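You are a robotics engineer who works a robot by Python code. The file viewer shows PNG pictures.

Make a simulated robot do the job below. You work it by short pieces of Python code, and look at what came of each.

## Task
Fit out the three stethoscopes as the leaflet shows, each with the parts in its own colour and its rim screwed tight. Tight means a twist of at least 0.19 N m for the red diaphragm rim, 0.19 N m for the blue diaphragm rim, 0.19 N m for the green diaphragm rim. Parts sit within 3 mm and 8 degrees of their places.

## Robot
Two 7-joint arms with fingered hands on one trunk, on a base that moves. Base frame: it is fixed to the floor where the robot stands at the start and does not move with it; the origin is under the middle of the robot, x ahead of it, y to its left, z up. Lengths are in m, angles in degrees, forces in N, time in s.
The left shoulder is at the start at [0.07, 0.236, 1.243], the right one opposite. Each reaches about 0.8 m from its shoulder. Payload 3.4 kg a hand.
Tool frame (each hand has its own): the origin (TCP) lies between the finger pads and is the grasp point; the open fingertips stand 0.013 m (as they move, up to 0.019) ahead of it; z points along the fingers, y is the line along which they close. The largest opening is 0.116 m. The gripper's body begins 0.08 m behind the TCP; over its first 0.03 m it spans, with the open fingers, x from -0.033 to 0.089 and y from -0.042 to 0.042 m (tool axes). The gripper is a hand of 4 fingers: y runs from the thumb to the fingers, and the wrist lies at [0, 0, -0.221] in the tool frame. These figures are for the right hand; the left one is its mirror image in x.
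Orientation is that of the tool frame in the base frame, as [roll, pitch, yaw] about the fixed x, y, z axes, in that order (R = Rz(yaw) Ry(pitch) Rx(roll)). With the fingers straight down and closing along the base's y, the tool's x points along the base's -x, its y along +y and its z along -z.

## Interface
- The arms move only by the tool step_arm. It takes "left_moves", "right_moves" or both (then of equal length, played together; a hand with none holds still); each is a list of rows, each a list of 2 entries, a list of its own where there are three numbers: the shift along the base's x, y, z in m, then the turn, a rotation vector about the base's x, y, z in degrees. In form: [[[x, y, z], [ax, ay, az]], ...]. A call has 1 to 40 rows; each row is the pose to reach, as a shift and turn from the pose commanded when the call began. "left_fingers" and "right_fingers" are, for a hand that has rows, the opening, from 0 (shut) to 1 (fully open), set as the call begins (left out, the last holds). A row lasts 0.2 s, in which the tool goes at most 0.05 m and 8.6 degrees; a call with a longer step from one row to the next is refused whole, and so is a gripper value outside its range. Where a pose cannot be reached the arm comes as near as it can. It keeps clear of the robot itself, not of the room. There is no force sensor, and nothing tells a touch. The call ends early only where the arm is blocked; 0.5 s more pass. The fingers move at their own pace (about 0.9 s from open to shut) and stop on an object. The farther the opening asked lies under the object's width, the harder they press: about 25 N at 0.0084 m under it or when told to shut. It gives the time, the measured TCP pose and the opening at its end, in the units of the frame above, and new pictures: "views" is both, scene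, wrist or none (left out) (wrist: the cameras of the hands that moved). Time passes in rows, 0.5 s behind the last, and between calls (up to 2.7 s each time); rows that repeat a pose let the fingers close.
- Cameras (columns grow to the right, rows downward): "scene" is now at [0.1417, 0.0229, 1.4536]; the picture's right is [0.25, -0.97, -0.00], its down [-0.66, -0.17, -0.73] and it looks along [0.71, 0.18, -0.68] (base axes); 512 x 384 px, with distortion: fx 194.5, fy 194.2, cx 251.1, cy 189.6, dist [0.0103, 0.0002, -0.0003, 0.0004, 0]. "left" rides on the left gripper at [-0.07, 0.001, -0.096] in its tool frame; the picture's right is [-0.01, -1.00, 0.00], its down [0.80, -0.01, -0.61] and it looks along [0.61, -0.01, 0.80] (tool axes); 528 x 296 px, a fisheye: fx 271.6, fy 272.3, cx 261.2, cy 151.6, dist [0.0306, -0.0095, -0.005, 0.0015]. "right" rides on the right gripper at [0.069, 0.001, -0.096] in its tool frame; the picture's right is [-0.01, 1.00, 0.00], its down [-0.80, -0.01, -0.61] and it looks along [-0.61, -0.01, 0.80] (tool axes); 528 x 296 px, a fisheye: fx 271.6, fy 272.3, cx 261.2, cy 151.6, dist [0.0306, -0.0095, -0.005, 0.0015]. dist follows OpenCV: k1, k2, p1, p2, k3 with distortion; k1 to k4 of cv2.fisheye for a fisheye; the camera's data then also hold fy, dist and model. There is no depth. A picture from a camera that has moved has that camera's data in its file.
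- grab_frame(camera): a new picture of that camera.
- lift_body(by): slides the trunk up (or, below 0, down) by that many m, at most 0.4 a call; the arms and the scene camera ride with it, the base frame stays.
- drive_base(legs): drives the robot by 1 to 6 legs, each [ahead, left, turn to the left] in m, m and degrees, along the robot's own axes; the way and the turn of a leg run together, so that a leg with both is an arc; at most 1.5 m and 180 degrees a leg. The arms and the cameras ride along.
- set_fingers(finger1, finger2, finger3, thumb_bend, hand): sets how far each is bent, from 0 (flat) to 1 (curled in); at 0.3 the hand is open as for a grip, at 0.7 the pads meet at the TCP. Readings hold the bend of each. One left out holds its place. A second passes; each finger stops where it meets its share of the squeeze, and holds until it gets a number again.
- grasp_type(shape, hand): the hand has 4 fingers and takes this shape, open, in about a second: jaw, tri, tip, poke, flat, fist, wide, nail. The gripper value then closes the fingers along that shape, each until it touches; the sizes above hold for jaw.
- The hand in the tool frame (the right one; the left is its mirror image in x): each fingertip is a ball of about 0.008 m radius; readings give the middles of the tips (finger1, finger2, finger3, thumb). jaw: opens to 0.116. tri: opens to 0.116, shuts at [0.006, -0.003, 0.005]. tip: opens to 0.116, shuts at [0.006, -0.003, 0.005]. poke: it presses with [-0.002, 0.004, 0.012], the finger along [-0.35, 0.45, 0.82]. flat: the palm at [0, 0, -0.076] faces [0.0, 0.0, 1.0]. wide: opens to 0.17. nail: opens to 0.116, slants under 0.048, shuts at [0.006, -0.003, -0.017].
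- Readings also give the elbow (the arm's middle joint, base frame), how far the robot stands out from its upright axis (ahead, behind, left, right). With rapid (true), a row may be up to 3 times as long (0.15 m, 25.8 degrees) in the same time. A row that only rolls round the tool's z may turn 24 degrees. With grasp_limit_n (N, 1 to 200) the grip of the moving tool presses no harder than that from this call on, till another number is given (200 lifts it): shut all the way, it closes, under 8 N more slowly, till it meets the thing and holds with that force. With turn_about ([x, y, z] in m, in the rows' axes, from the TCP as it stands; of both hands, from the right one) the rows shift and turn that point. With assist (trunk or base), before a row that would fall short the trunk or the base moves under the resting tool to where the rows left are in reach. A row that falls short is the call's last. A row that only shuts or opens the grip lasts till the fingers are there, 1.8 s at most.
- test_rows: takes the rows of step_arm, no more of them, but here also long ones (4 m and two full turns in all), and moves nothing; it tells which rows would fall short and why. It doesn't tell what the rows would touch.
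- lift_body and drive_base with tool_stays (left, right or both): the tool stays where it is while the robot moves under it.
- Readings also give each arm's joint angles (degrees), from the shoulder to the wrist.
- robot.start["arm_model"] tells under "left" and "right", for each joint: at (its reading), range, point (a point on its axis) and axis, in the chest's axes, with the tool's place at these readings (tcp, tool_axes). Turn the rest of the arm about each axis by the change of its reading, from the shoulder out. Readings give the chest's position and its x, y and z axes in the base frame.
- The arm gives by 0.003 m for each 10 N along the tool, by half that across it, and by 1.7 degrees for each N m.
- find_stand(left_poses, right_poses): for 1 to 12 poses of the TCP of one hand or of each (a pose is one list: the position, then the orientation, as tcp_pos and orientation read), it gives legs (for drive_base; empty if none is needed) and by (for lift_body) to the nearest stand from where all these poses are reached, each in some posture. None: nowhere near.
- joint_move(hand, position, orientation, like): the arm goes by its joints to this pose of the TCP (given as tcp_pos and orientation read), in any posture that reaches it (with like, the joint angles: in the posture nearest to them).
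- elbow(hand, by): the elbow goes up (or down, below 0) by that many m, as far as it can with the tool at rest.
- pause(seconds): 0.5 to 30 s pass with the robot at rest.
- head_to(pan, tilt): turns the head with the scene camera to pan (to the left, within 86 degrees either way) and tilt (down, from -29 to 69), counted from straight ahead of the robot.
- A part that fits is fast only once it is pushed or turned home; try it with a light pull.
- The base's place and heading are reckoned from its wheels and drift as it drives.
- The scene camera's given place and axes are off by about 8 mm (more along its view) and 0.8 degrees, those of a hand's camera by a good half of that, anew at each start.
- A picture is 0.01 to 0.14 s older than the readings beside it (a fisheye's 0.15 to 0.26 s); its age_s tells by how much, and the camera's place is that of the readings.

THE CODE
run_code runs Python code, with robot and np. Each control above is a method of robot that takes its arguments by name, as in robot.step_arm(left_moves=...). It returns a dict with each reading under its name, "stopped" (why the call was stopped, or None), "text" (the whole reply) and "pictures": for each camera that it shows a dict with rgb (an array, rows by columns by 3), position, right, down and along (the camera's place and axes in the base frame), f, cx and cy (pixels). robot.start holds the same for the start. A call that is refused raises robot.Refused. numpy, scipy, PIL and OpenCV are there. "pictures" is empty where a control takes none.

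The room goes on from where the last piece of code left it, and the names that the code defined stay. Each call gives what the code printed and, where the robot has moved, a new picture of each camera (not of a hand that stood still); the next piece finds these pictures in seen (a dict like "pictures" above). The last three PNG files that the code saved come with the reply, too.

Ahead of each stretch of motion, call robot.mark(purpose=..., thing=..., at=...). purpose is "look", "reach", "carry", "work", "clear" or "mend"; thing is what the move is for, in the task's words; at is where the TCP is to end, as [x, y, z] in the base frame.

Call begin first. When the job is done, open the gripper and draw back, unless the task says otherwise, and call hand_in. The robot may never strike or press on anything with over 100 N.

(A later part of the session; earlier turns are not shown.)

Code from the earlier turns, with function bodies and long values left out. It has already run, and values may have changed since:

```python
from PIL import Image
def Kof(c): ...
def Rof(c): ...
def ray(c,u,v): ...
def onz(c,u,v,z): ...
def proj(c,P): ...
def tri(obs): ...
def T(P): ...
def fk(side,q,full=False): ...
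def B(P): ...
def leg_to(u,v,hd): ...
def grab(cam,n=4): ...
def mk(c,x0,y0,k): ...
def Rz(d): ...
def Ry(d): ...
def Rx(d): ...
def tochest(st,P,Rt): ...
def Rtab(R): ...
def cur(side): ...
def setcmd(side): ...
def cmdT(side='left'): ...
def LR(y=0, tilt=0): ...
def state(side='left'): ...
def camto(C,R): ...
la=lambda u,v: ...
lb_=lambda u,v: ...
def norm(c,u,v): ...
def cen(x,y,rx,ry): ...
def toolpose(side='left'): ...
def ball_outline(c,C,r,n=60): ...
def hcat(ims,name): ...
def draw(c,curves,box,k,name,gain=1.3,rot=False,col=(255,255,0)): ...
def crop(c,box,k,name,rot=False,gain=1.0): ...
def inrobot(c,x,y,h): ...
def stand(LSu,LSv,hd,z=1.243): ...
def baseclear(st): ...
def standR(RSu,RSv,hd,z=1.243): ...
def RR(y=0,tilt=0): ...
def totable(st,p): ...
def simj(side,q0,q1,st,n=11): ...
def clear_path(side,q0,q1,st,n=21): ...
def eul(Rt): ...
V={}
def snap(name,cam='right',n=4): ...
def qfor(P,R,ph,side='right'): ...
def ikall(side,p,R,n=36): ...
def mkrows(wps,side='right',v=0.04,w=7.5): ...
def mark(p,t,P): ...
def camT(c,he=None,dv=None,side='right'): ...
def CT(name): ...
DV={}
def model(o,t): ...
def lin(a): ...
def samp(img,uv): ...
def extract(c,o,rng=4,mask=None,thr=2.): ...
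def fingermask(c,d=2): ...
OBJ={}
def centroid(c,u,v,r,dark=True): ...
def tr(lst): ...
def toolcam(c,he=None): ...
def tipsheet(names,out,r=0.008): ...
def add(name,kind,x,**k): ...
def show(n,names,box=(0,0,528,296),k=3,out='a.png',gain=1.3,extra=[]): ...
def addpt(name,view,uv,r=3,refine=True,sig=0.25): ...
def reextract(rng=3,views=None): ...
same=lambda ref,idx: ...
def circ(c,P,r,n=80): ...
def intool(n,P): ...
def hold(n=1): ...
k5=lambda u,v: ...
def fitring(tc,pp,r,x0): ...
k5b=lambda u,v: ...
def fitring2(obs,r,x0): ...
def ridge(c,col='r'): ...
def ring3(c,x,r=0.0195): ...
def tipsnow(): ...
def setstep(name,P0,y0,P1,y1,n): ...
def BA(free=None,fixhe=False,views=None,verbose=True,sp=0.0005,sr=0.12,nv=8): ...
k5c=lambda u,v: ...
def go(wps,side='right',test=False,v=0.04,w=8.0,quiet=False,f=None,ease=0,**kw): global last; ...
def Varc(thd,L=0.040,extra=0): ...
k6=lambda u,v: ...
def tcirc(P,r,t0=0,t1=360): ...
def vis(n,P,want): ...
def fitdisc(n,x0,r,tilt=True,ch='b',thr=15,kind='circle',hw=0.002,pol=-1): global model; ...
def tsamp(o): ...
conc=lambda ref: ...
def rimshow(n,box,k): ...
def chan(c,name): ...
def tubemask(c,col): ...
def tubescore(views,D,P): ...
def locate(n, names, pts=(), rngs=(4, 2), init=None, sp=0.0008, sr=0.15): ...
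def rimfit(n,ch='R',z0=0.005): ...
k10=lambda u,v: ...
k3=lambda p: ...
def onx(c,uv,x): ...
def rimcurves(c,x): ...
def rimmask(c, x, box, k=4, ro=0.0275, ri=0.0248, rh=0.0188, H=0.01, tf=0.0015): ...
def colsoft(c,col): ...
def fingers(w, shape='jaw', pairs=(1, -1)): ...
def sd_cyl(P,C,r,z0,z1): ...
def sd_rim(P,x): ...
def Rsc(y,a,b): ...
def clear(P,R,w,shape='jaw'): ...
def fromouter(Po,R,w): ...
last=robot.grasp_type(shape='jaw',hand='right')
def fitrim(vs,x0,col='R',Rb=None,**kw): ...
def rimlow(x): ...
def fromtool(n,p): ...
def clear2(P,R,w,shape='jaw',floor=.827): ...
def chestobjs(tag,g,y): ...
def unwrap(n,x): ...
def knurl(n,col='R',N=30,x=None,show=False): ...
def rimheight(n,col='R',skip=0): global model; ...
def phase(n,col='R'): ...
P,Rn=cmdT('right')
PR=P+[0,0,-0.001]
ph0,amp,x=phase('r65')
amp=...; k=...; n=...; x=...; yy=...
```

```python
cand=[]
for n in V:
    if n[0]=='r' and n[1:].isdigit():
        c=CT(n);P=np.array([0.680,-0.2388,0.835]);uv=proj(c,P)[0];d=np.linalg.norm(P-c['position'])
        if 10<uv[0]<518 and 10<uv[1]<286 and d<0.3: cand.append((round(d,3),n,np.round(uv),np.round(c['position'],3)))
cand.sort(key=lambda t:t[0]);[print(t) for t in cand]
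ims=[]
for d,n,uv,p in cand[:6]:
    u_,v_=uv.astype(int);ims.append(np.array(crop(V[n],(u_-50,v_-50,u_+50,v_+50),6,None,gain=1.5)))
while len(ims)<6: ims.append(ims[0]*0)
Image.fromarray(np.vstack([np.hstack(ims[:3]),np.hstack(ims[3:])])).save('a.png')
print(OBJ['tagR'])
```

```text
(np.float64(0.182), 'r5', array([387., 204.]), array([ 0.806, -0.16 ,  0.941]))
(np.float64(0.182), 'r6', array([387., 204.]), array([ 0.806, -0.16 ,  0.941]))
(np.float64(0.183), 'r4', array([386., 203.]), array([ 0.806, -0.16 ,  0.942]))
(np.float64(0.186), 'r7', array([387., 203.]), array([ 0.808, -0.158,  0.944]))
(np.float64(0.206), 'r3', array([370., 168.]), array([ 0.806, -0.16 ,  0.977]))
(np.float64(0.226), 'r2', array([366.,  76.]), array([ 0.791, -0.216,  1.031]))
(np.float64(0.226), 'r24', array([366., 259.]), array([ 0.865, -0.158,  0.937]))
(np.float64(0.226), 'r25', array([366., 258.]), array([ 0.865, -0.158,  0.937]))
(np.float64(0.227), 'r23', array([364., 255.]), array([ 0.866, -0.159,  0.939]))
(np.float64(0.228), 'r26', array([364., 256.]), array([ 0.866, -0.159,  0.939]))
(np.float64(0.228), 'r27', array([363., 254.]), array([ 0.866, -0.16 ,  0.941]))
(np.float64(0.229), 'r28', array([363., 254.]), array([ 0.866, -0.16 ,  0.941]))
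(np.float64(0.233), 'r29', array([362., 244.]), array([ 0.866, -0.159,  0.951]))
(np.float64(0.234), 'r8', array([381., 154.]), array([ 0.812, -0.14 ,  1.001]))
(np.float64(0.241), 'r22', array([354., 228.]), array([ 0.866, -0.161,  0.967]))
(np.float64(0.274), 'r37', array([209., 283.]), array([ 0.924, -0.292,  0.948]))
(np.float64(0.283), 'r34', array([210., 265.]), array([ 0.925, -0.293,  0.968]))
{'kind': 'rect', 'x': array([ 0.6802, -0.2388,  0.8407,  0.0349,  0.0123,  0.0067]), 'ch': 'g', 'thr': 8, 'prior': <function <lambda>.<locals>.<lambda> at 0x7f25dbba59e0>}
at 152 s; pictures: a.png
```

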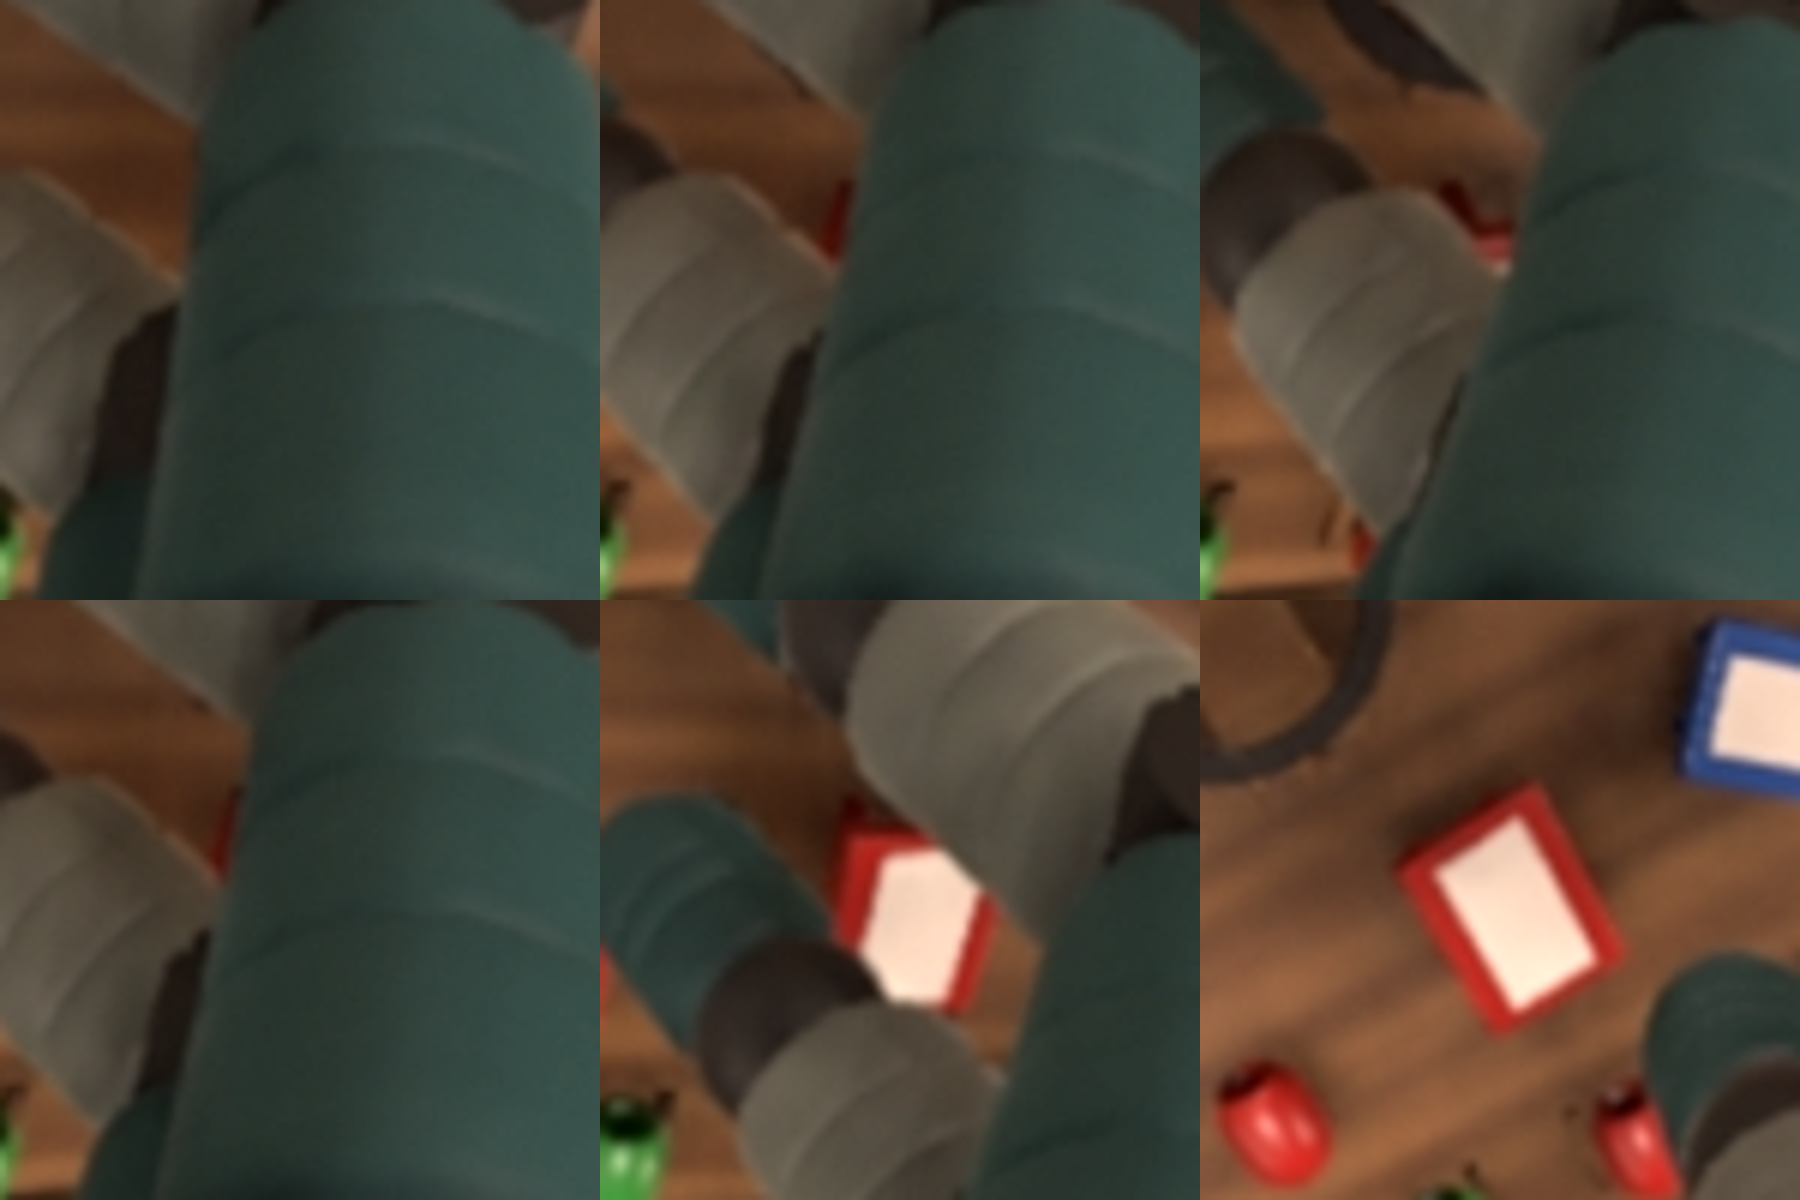

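```python
def bestviews(P,maxd=0.3,nmax=6,hw=40,k=7,gain=1.8,name='a.png',cv=None,skip=()):
    cand=[];P=np.array(P)
    for n in V:
        if n[0]=='r' and n[1:].isdigit() and n not in skip:
            c=CT(n);uv=proj(c,P)[0];d=np.linalg.norm(P-c['position'])
            if 10<uv[0]<518 and 10<uv[1]<290 and d<maxd and (P-c['position'])@c['along']>0:
                m=fingermask(V[n],0);u_,v_=uv.astype(int)
                if m[max(v_-6,0):v_+6,max(u_-6,0):u_+6].mean()<0.2 and all(np.linalg.norm(c['position']-t[3])>0.012 for t in cand): cand.append((round(d,3),n,np.round(uv),np.round(c['position'],3)))
    cand.sort(key=lambda t:t[0]);cand=cand[:nmax];[print(t) for t in cand];ims=[]
    for d,n,uv,p in cand:
        u_,v_=uv.astype(int);ims.append(np.array(draw(V[n],cv(CT(n)) if cv else [],(u_-hw,v_-hw,u_+hw,v_+hw),k,None,gain=gain)))
    while len(ims)<6: ims.append(ims[0]*0)
    Image.fromarray(np.vstack([np.hstack(ims[:3]),np.hstack(ims[3:])])).save(name)
bestviews((0.6793,-0.1595,0.835))
bestviews((0.6842,-0.2854,0.835),name='b.png')
```

```text
(np.float64(0.166), 'r4', array([263., 209.]), array([ 0.806, -0.16 ,  0.942]))
(np.float64(0.191), 'r3', array([262., 172.]), array([ 0.806, -0.16 ,  0.977]))
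(np.float64(0.213), 'r8', array([287., 157.]), array([ 0.812, -0.14 ,  1.001]))
(np.float64(0.214), 'r23', array([264., 261.]), array([ 0.866, -0.159,  0.939]))
(np.float64(0.229), 'r22', array([261., 232.]), array([ 0.866, -0.161,  0.967]))
(np.float64(0.233), 'r2', array([285., 125.]), array([ 0.791, -0.216,  1.031]))
(np.float64(0.204), 'r5', array([446., 194.]), array([ 0.806, -0.16 ,  0.941]))
(np.float64(0.234), 'r2', array([412.,  43.]), array([ 0.791, -0.216,  1.031]))
(np.float64(0.255), 'r8', array([429., 149.]), array([ 0.812, -0.14 ,  1.001]))
(np.float64(0.265), 'r37', array([257., 282.]), array([ 0.924, -0.292,  0.948]))
(np.float64(0.275), 'r34', array([257., 264.]), array([ 0.925, -0.293,  0.968]))
at 152 s; pictures: a.png, b.png
```

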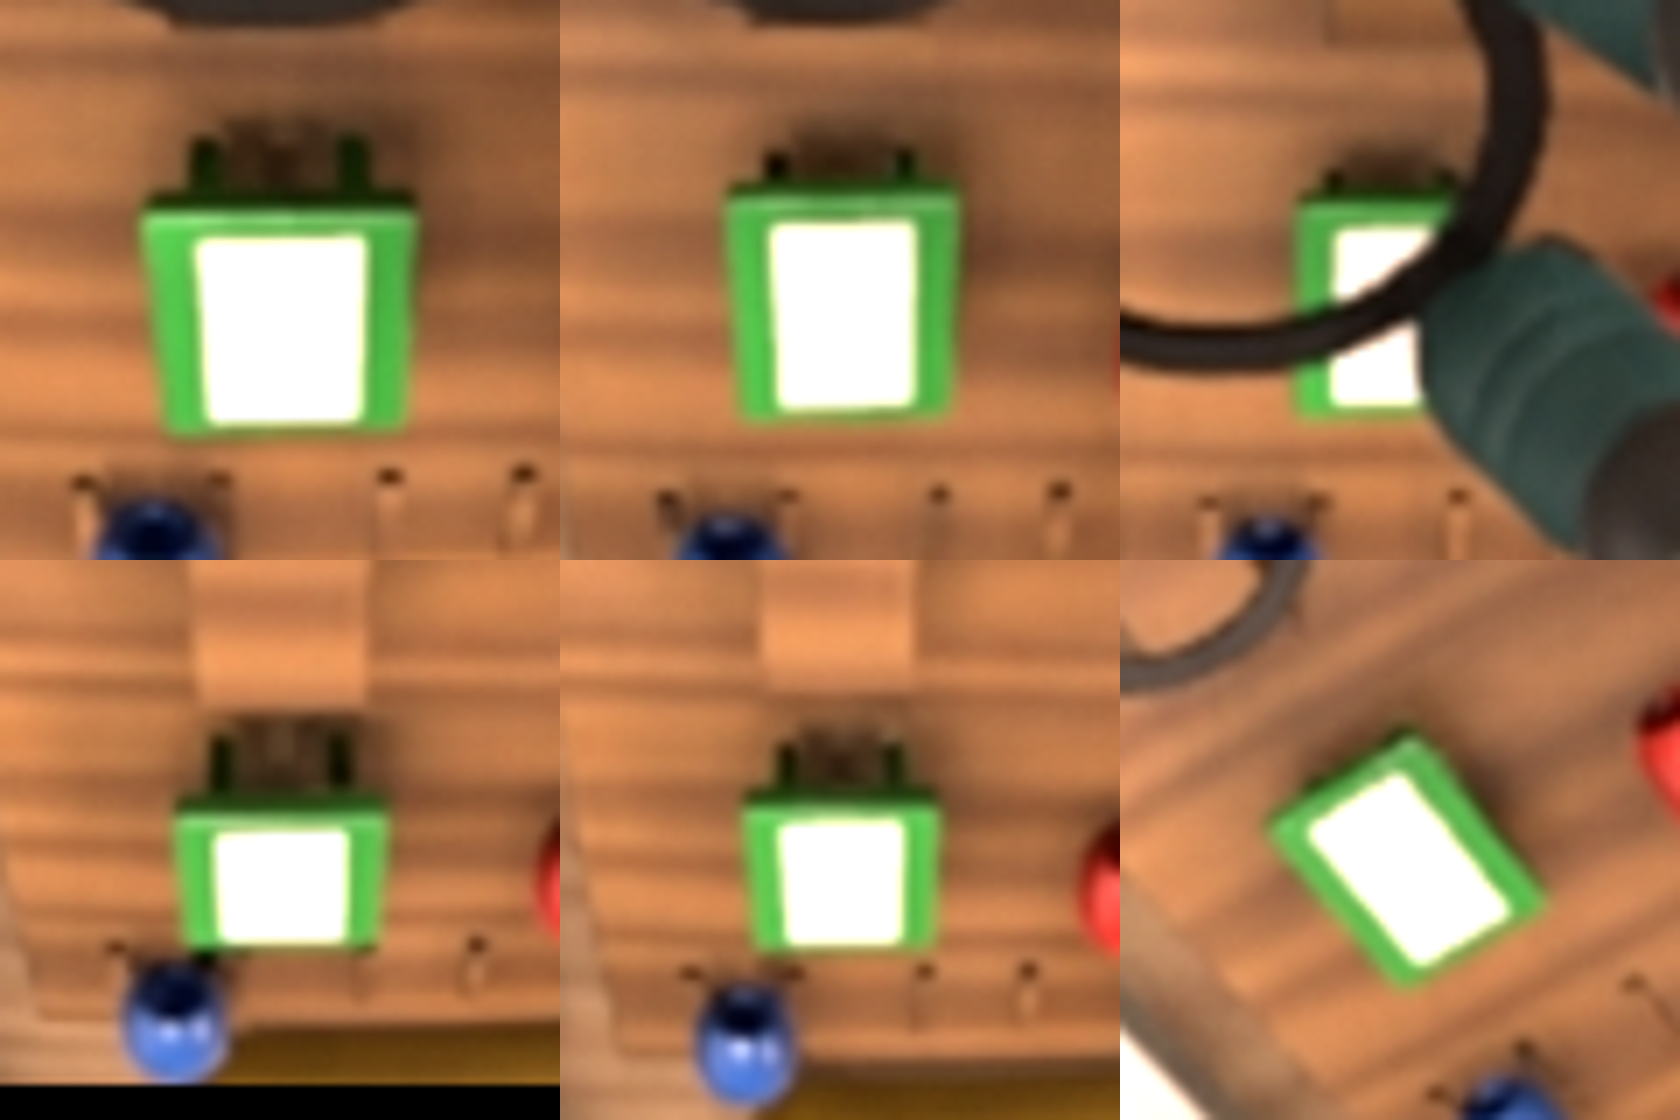

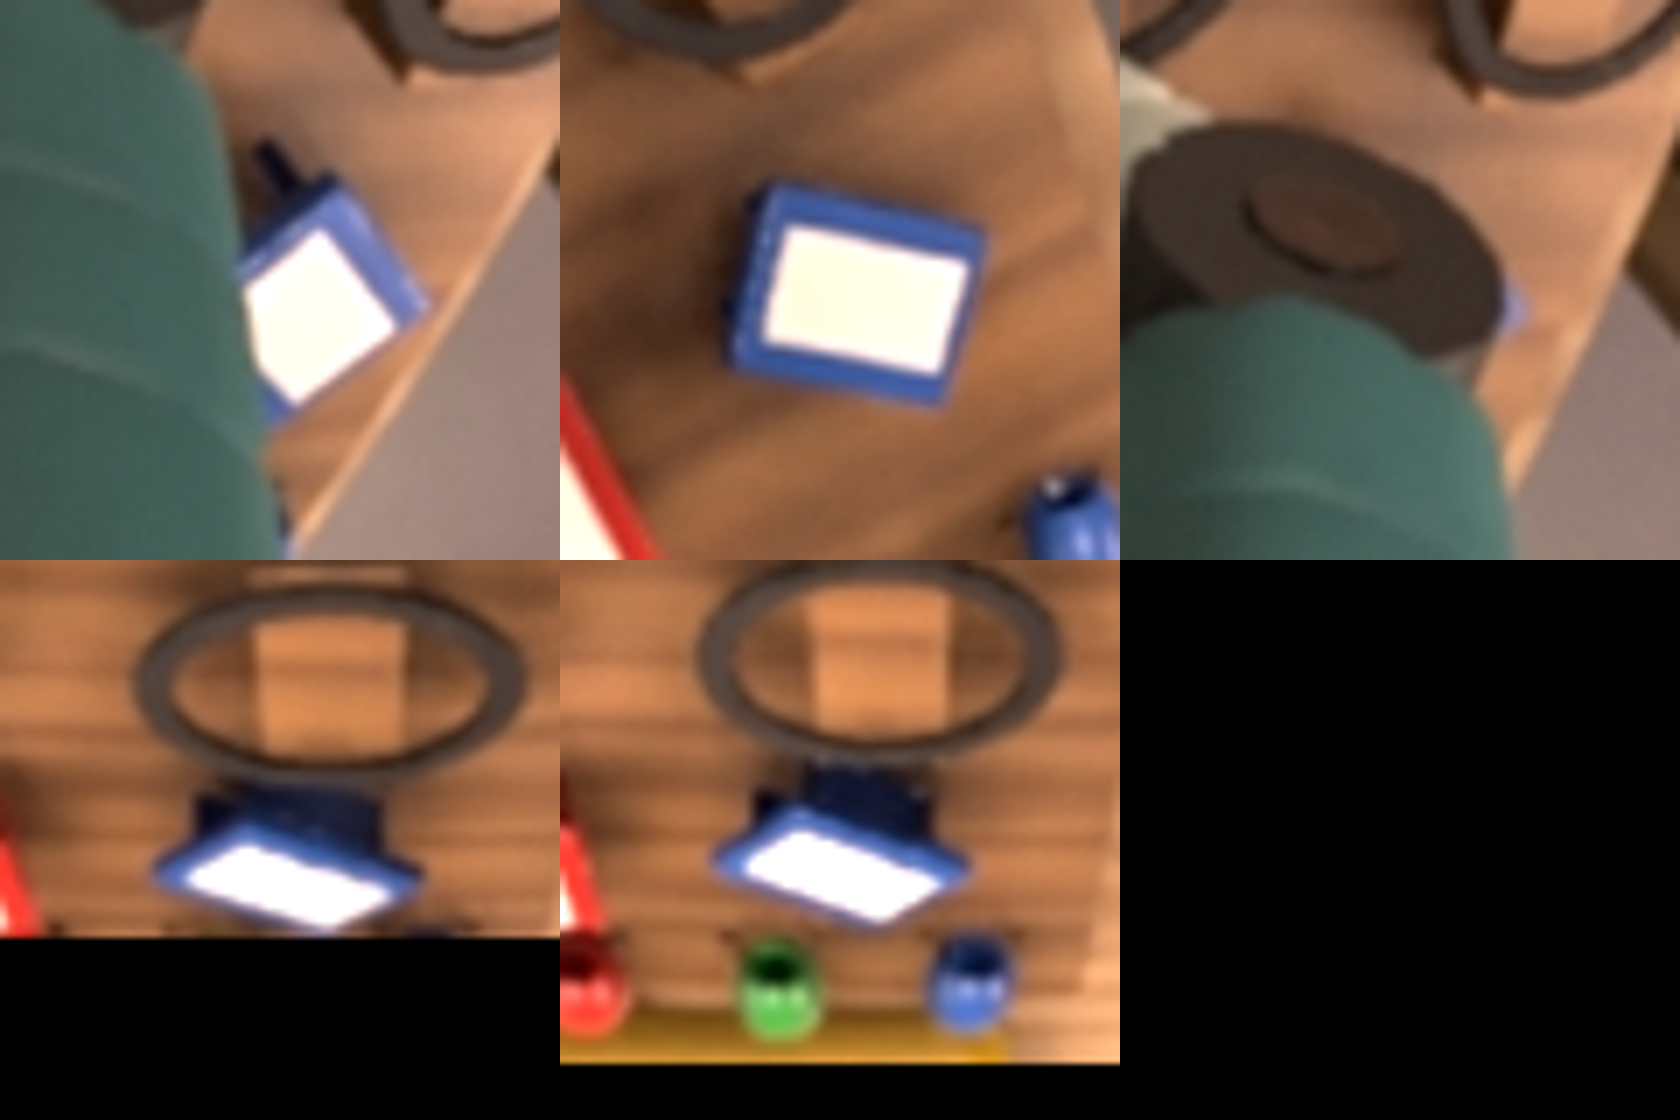

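```python
c=CT('r4');o=np.array([263-40,209-40]);px=lambda x,y:(np.array([x,y])+.5)/7-.5+o
for nm,p,z in [('plate NL',(143,213),.8403),('plate NR',(417,211),.8403),('plate FL',(166,435),.8403),('plate FR',(407,431),.8403),('lab NL',(195,238),.8407),('lab NR',(368,236),.8407),('lab FL',(208,425),.8407),('lab FR',(362,422),.8407),
  ('legL out',(190,138),.826),('legL in',(220,138),.826),('legR in',(338,135),.826),('legR out',(368,135),.826)]:
    print(nm,np.round(onz(c,*px(*p),z),4))
for z in (.838,.837,.836): print('plate bottom edge',z,np.round(onz(c,*px(280,188),z),4))
c=CT('r23');o=np.array([264-40,261-40])
for nm,p,z in [('plate NL',(175,817-560),.8403),('plate NR',(388,815-560),.8403),('plate FL',(185,948-560),.8403),('legL out',(210,735-560),.826),('legL in',(233,735-560),.826),('legR in',(328,733-560),.826),('legR out',(352,733-560),.826)]:
    print(nm,np.round(onz(c,*px(*p),z),4))
for z in (.838,.837,.836): print('plate bottom edge',z,np.round(onz(c,*px(280,795-560),z),4))
print(tr([('r4',(np.array([205,138])+.5)/7-.5+[223,169]),('r23',(np.array([221,175])+.5)/7-.5+[224,221]),('r3',(np.array([777-560,150])+.5)/7-.5+[222,132])]))
bestviews((0.6286,-0.1453,0.833),hw=25,k=11)
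bestviews((0.6668,-0.1958,0.833),hw=25,k=11,name='b.png')
```

```text
plate NL [ 0.6946 -0.1487  0.8403]
plate NR [ 0.6942 -0.1703  0.8403]
plate FL [ 0.6646 -0.1487  0.8403]
plate FR [ 0.6645 -0.1705  0.8403]
lab NL [ 0.692  -0.1527  0.8407]
lab NR [ 0.6918 -0.1665  0.8407]
lab FL [ 0.6667 -0.1526  0.8407]
lab FR [ 0.6667 -0.1664  0.8407]
legL out [ 0.6885 -0.1518  0.826 ]
legL in [ 0.6884 -0.1544  0.826 ]
legR in [ 0.6885 -0.1646  0.826 ]
legR out [ 0.6884 -0.1672  0.826 ]
plate bottom edge 0.838 [ 0.6948 -0.1595  0.838 ]
plate bottom edge 0.837 [ 0.6937 -0.1595  0.837 ]
plate bottom edge 0.836 [ 0.6926 -0.1595  0.836 ]
plate NL [ 0.6946 -0.1488  0.8403]
plate NR [ 0.6945 -0.1703  0.8403]
plate FL [ 0.6642 -0.1485  0.8403]
legL out [ 0.6878 -0.152   0.826 ]
legL in [ 0.6877 -0.1544  0.826 ]
legR in [ 0.6879 -0.1647  0.826 ]
legR out [ 0.6878 -0.1673  0.826 ]
plate bottom edge 0.838 [ 0.695  -0.1595  0.838 ]
plate bottom edge 0.837 [ 0.6934 -0.1595  0.837 ]
plate bottom edge 0.836 [ 0.6917 -0.1595  0.836 ]
(array([ 0.6899, -0.1531,  0.8274]), [[-0.0, -0.1], [-0.1, 0.0], [0.1, 0.0]])
(np.float64(0.209), 'r4', array([245., 251.]), array([ 0.806, -0.16 ,  0.942]))
(np.float64(0.229), 'r3', array([246., 215.]), array([ 0.806, -0.16 ,  0.977]))
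(np.float64(0.249), 'r8', array([269., 200.]), array([ 0.812, -0.14 ,  1.001]))
(np.float64(0.26), 'r23', array([248., 286.]), array([ 0.866, -0.159,  0.939]))
(np.float64(0.266), 'r2', array([302., 167.]), array([ 0.791, -0.216,  1.031]))
(np.float64(0.273), 'r22', array([247., 260.]), array([ 0.866, -0.161,  0.967]))
(np.float64(0.18), 'r4', array([319., 217.]), array([ 0.806, -0.16 ,  0.942]))
(np.float64(0.204), 'r3', array([311., 181.]), array([ 0.806, -0.16 ,  0.977]))
(np.float64(0.228), 'r23', array([309., 265.]), array([ 0.866, -0.159,  0.939]))
(np.float64(0.235), 'r2', array([328., 113.]), array([ 0.791, -0.216,  1.031]))
(np.float64(0.243), 'r22', array([303., 238.]), array([ 0.866, -0.161,  0.967]))
(np.float64(0.298), 'r37', array([171., 284.]), array([ 0.924, -0.292,  0.948]))
at 152 s; pictures: a.png, b.png
```

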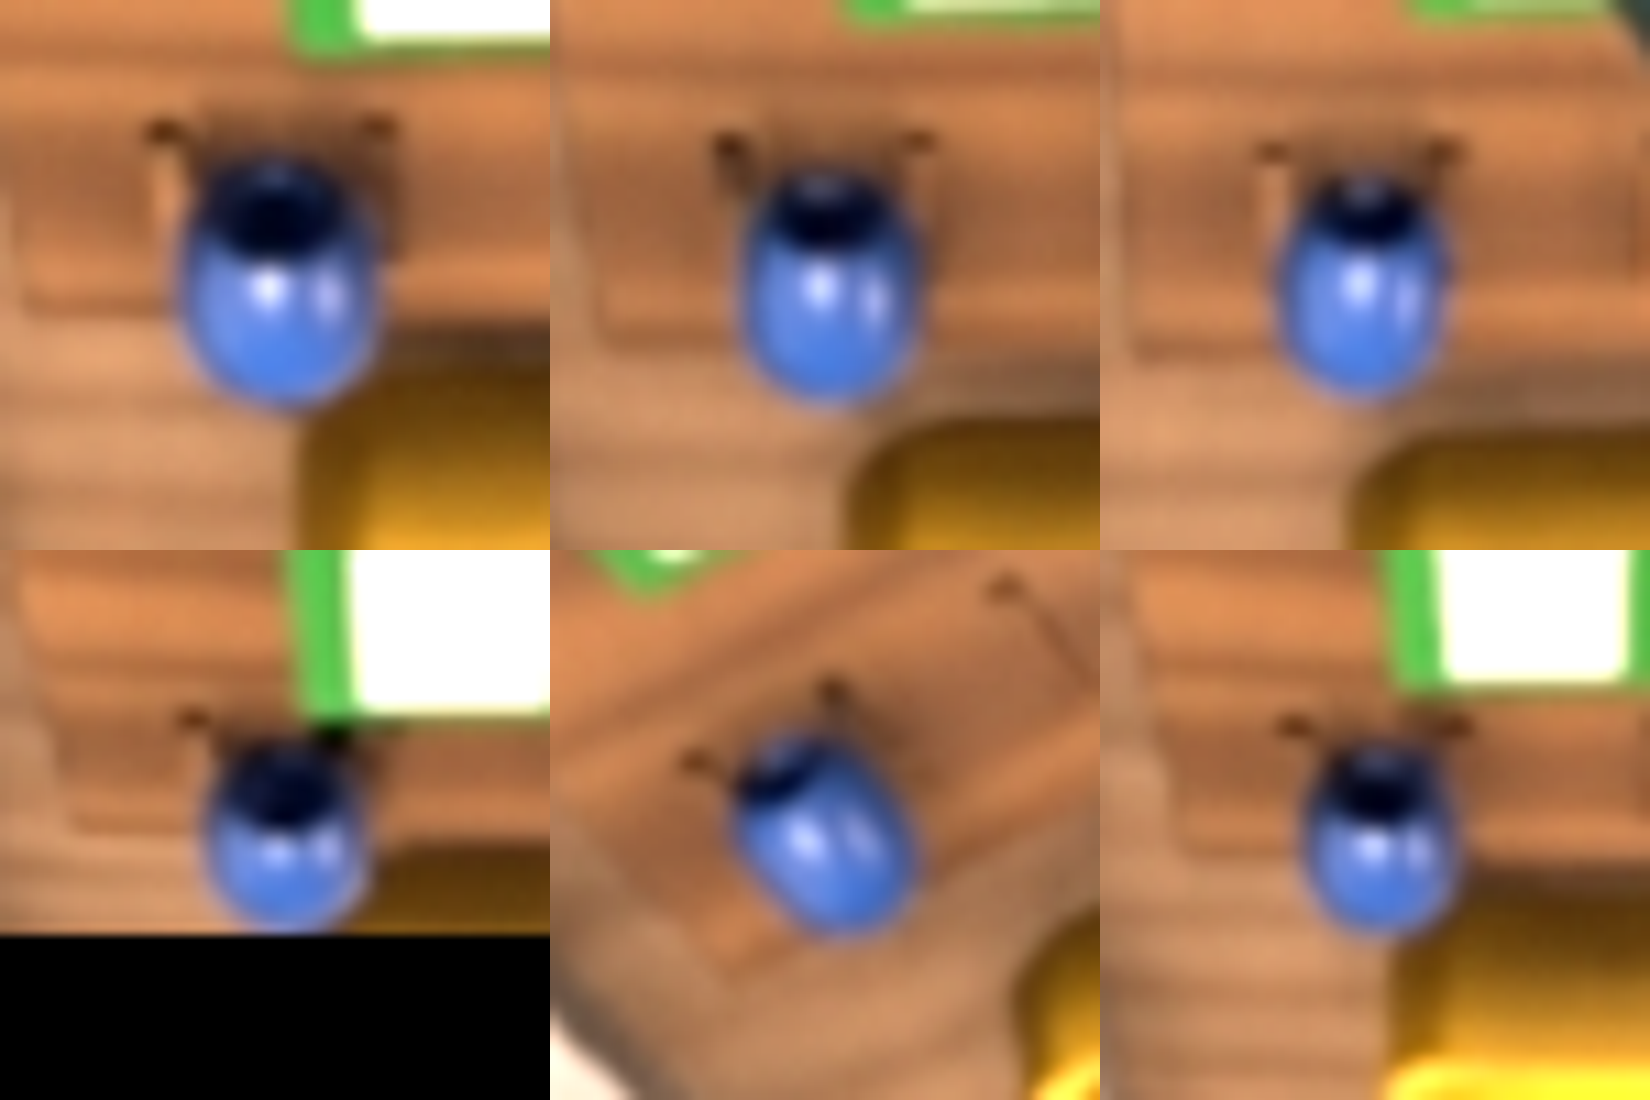

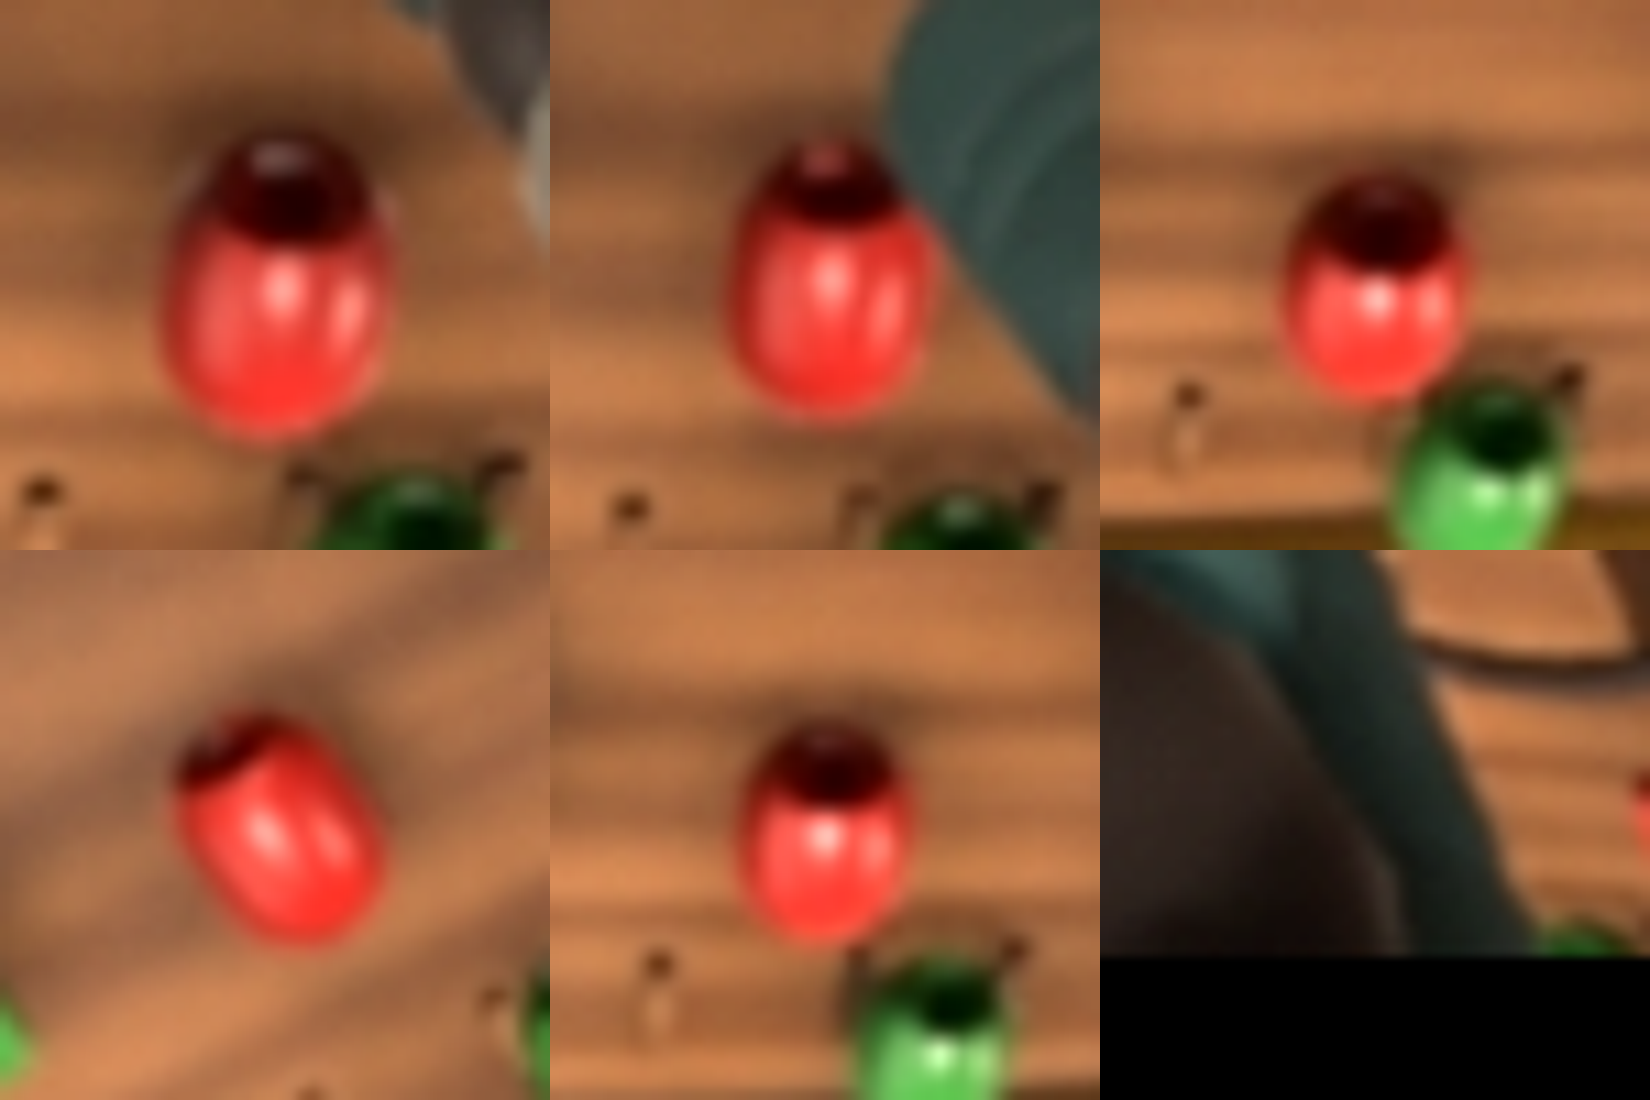

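```python
TR=np.array([0.6802,-0.2388,0.8388]);Rt=RR(-178)
P,Rn=cmdT('right')
path=[(P+[0,0,0.03],RR(-195),0.015),((0.79,0.24,0.915),RR(-190),0.04),((0.69,-0.19,0.91),Rt,0.048),(TR+[0,0,0.035],Rt,0.025)]
go(path,test=True)
mark('clear','red diaphragm rim',P+[0,0,0.03])
go([(P,Rn),(P+[0,0,0.004],Rn),(P+[0,0,0.022],RR(-197),0.012)],f=0.050/0.116,grasp_limit_n=10)
snap('r71');rimheight('r71') if False else None
crop(V['r71'],(150,0,380,200),5,'b.png',gain=1.6)
mark('reach','red tag',TR+[0,0,0.005])
go(path[1:],f=0.030/0.116,ease=2)
snap('r72');show('r72',['tagR','tagB','tagG'],out='a.png',gain=1.5)
```

```text
17 every row is in reach
t 153.5 stopped None tcpT [0.815  0.3125 0.8935] err mm [ 0.1 -0.1  1. ] rot err [ 0.1  -0.35  0.1 ] w 0.0501 q [57.5, 8.4, -42.7, 48.4, -141.1, 93.8, 164.0] elb [0.6334 0.0667 1.1158] chest [0.2317 0.1107 1.2445]
t 157.7 stopped None tcpT [ 0.6788 -0.24    0.8736] err mm [-1.4 -1.2 -0.2] rot err [ 0.21 -0.29 -0.1 ] w 0.0301 q [-51.9, 32.5, 53.5, 116.7, -123.8, 92.9, 100.0] elb [ 0.3759 -0.2762  1.0968] chest [0.2313 0.1075 1.2442]
at 158 s; pictures: scene, right, b.png, a.png
```

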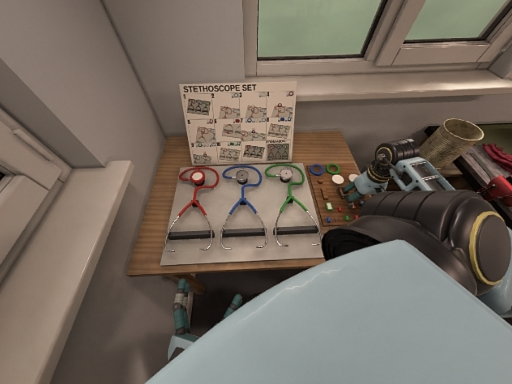

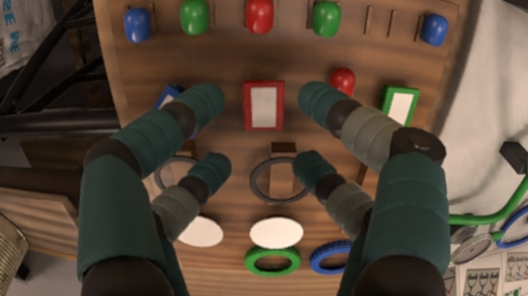

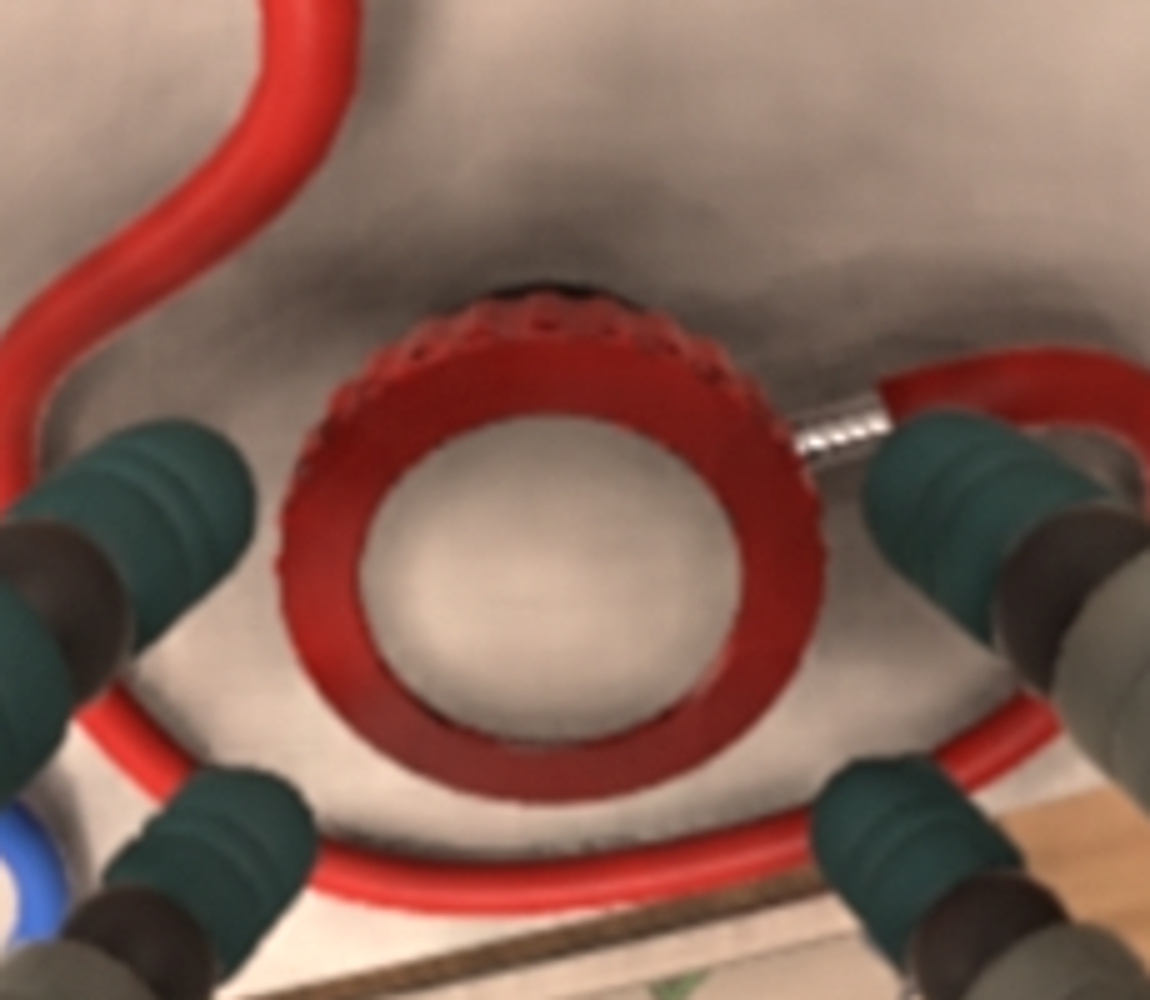

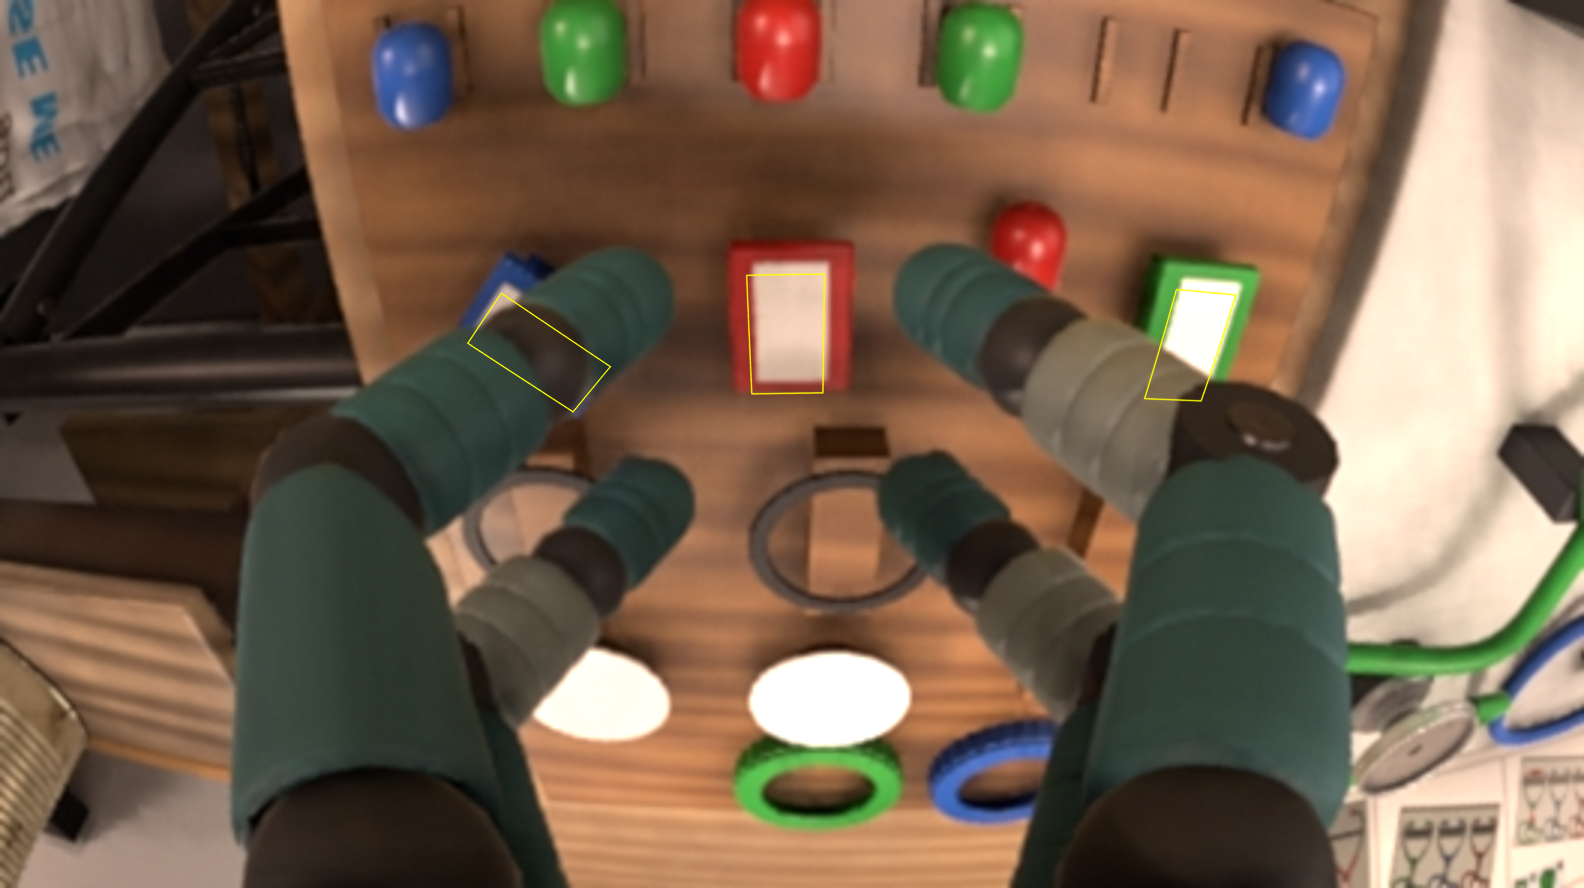

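```python
print([k for k in OBJ if k[:3] in('dia','gas','rim','tag')])
names=['tagR','tagG','diaM','diaR','gasM','rimG','rimB']
locate('r72',names,rngs=(6,3,1.5),sp=0.002,sr=0.25)
print(intool('r72',(0.6802,-0.2388,0.8407)))
show('r72',names,out='a.png',gain=1.5)
```

```text
['diaL', 'diaM', 'diaR', 'gasL', 'gasM', 'gasR', 'tagG', 'tagR', 'tagB', 'rimB', 'rimG', 'rimR', 'rimBo', 'rimGo', 'rimRo', 'rimRb', 'diaRed']
r72 dv [ 2.  -0.7  0. ] [-0.04 -0.15 -0.07] {'tagR': 28, 'tagG': 21, 'diaM': 48, 'diaR': 32, 'gasM': 34, 'rimG': 48, 'rimB': 34}
[-0.0006  0.0019  0.0336]
at 158 s; pictures: a.png
```

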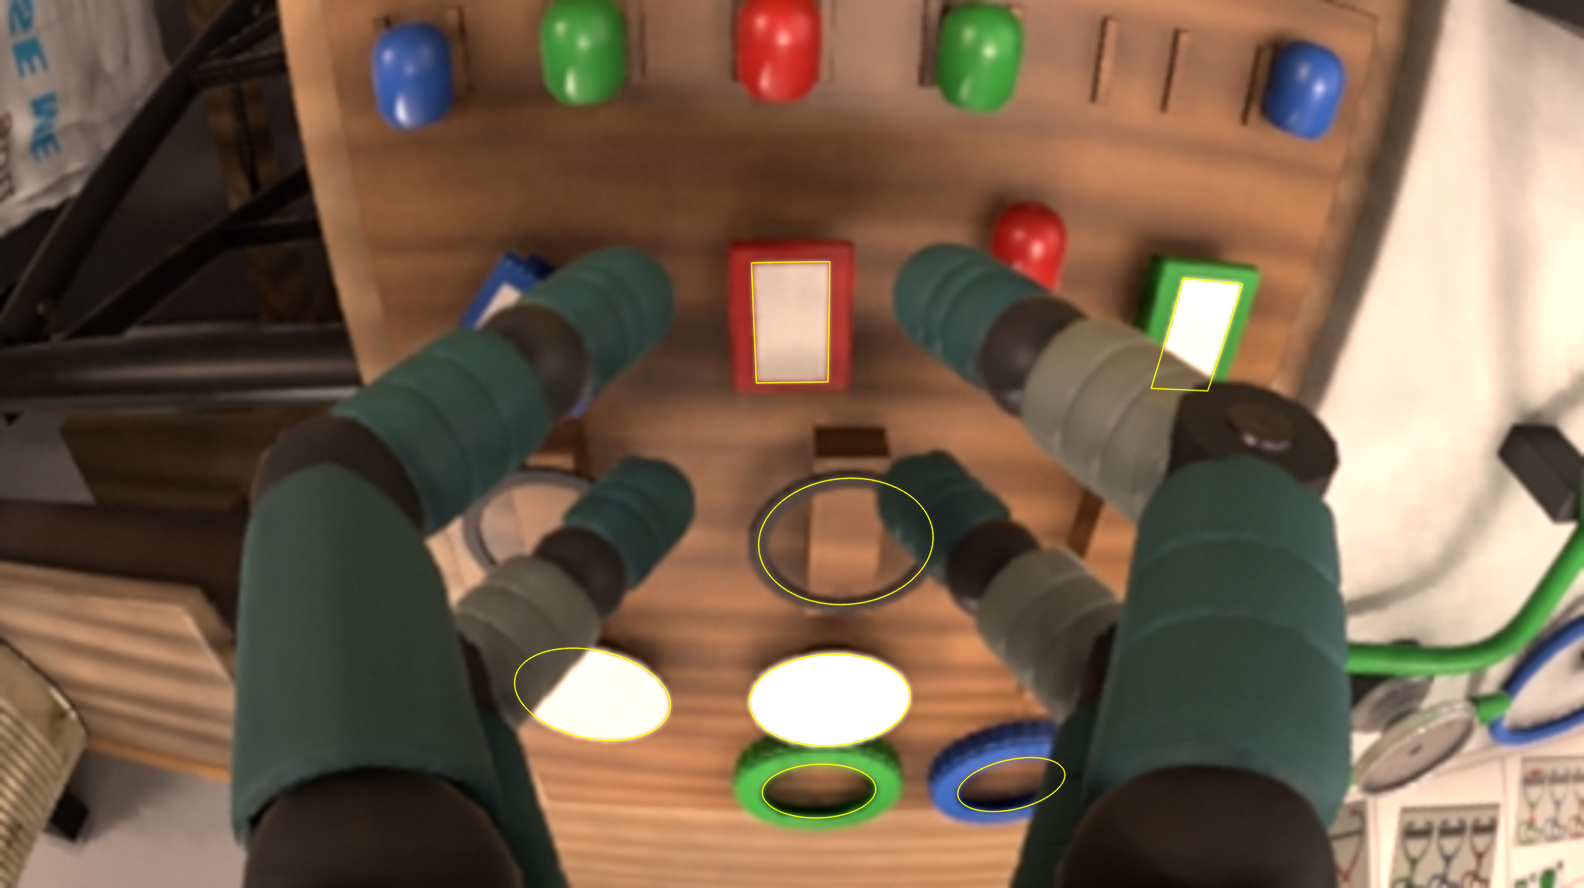

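```python
P=vis('r72',(0.6802,-0.2388,0.8407),(0.0003,0.0005,0.0036));print(P)
go([(P+[0,0,0.012],Rt,0.012),(P,Rt,0.006)],ease=2,f=0.027/0.116)
snap('r73');locate('r73',names,rngs=(4,2,1.5),sp=0.002,sr=0.25,init=DV['r72'])
print(intool('r73',(0.6802,-0.2388,0.8407)),last['right_fingertips'])
show('r73',names,box=(130,0,400,220),k=5,out='a.png',gain=1.7)
```

```text
[ 0.681  -0.2374  0.8438]
t 159.3 stopped None tcpT [ 0.6797 -0.2371  0.8448] err mm [-1.4  0.2  1. ] rot err [ 0.31 -0.29 -0.1 ] w 0.027 q [-50.5, 32.4, 48.8, 113.2, -126.4, 88.6, 99.5] elb [ 0.3761 -0.2766  1.0888] chest [0.2313 0.1075 1.2442]
r73 dv [2.3 0.2 0.6] [-0.19  0.1  -0.02] {'tagR': 28, 'tagG': 11, 'diaM': 48, 'diaR': 28, 'gasM': 44, 'rimG': 27, 'rimB': 14}
[ 0.0013 -0.0005  0.0042] [[0.0187, 0.0215, 0.0042], [-0.0188, 0.0206, 0.0045], [-0.0192, -0.0212, 0.0048], [0.0194, -0.0213, 0.0051]]
at 159 s; pictures: scene, right, a.png
```

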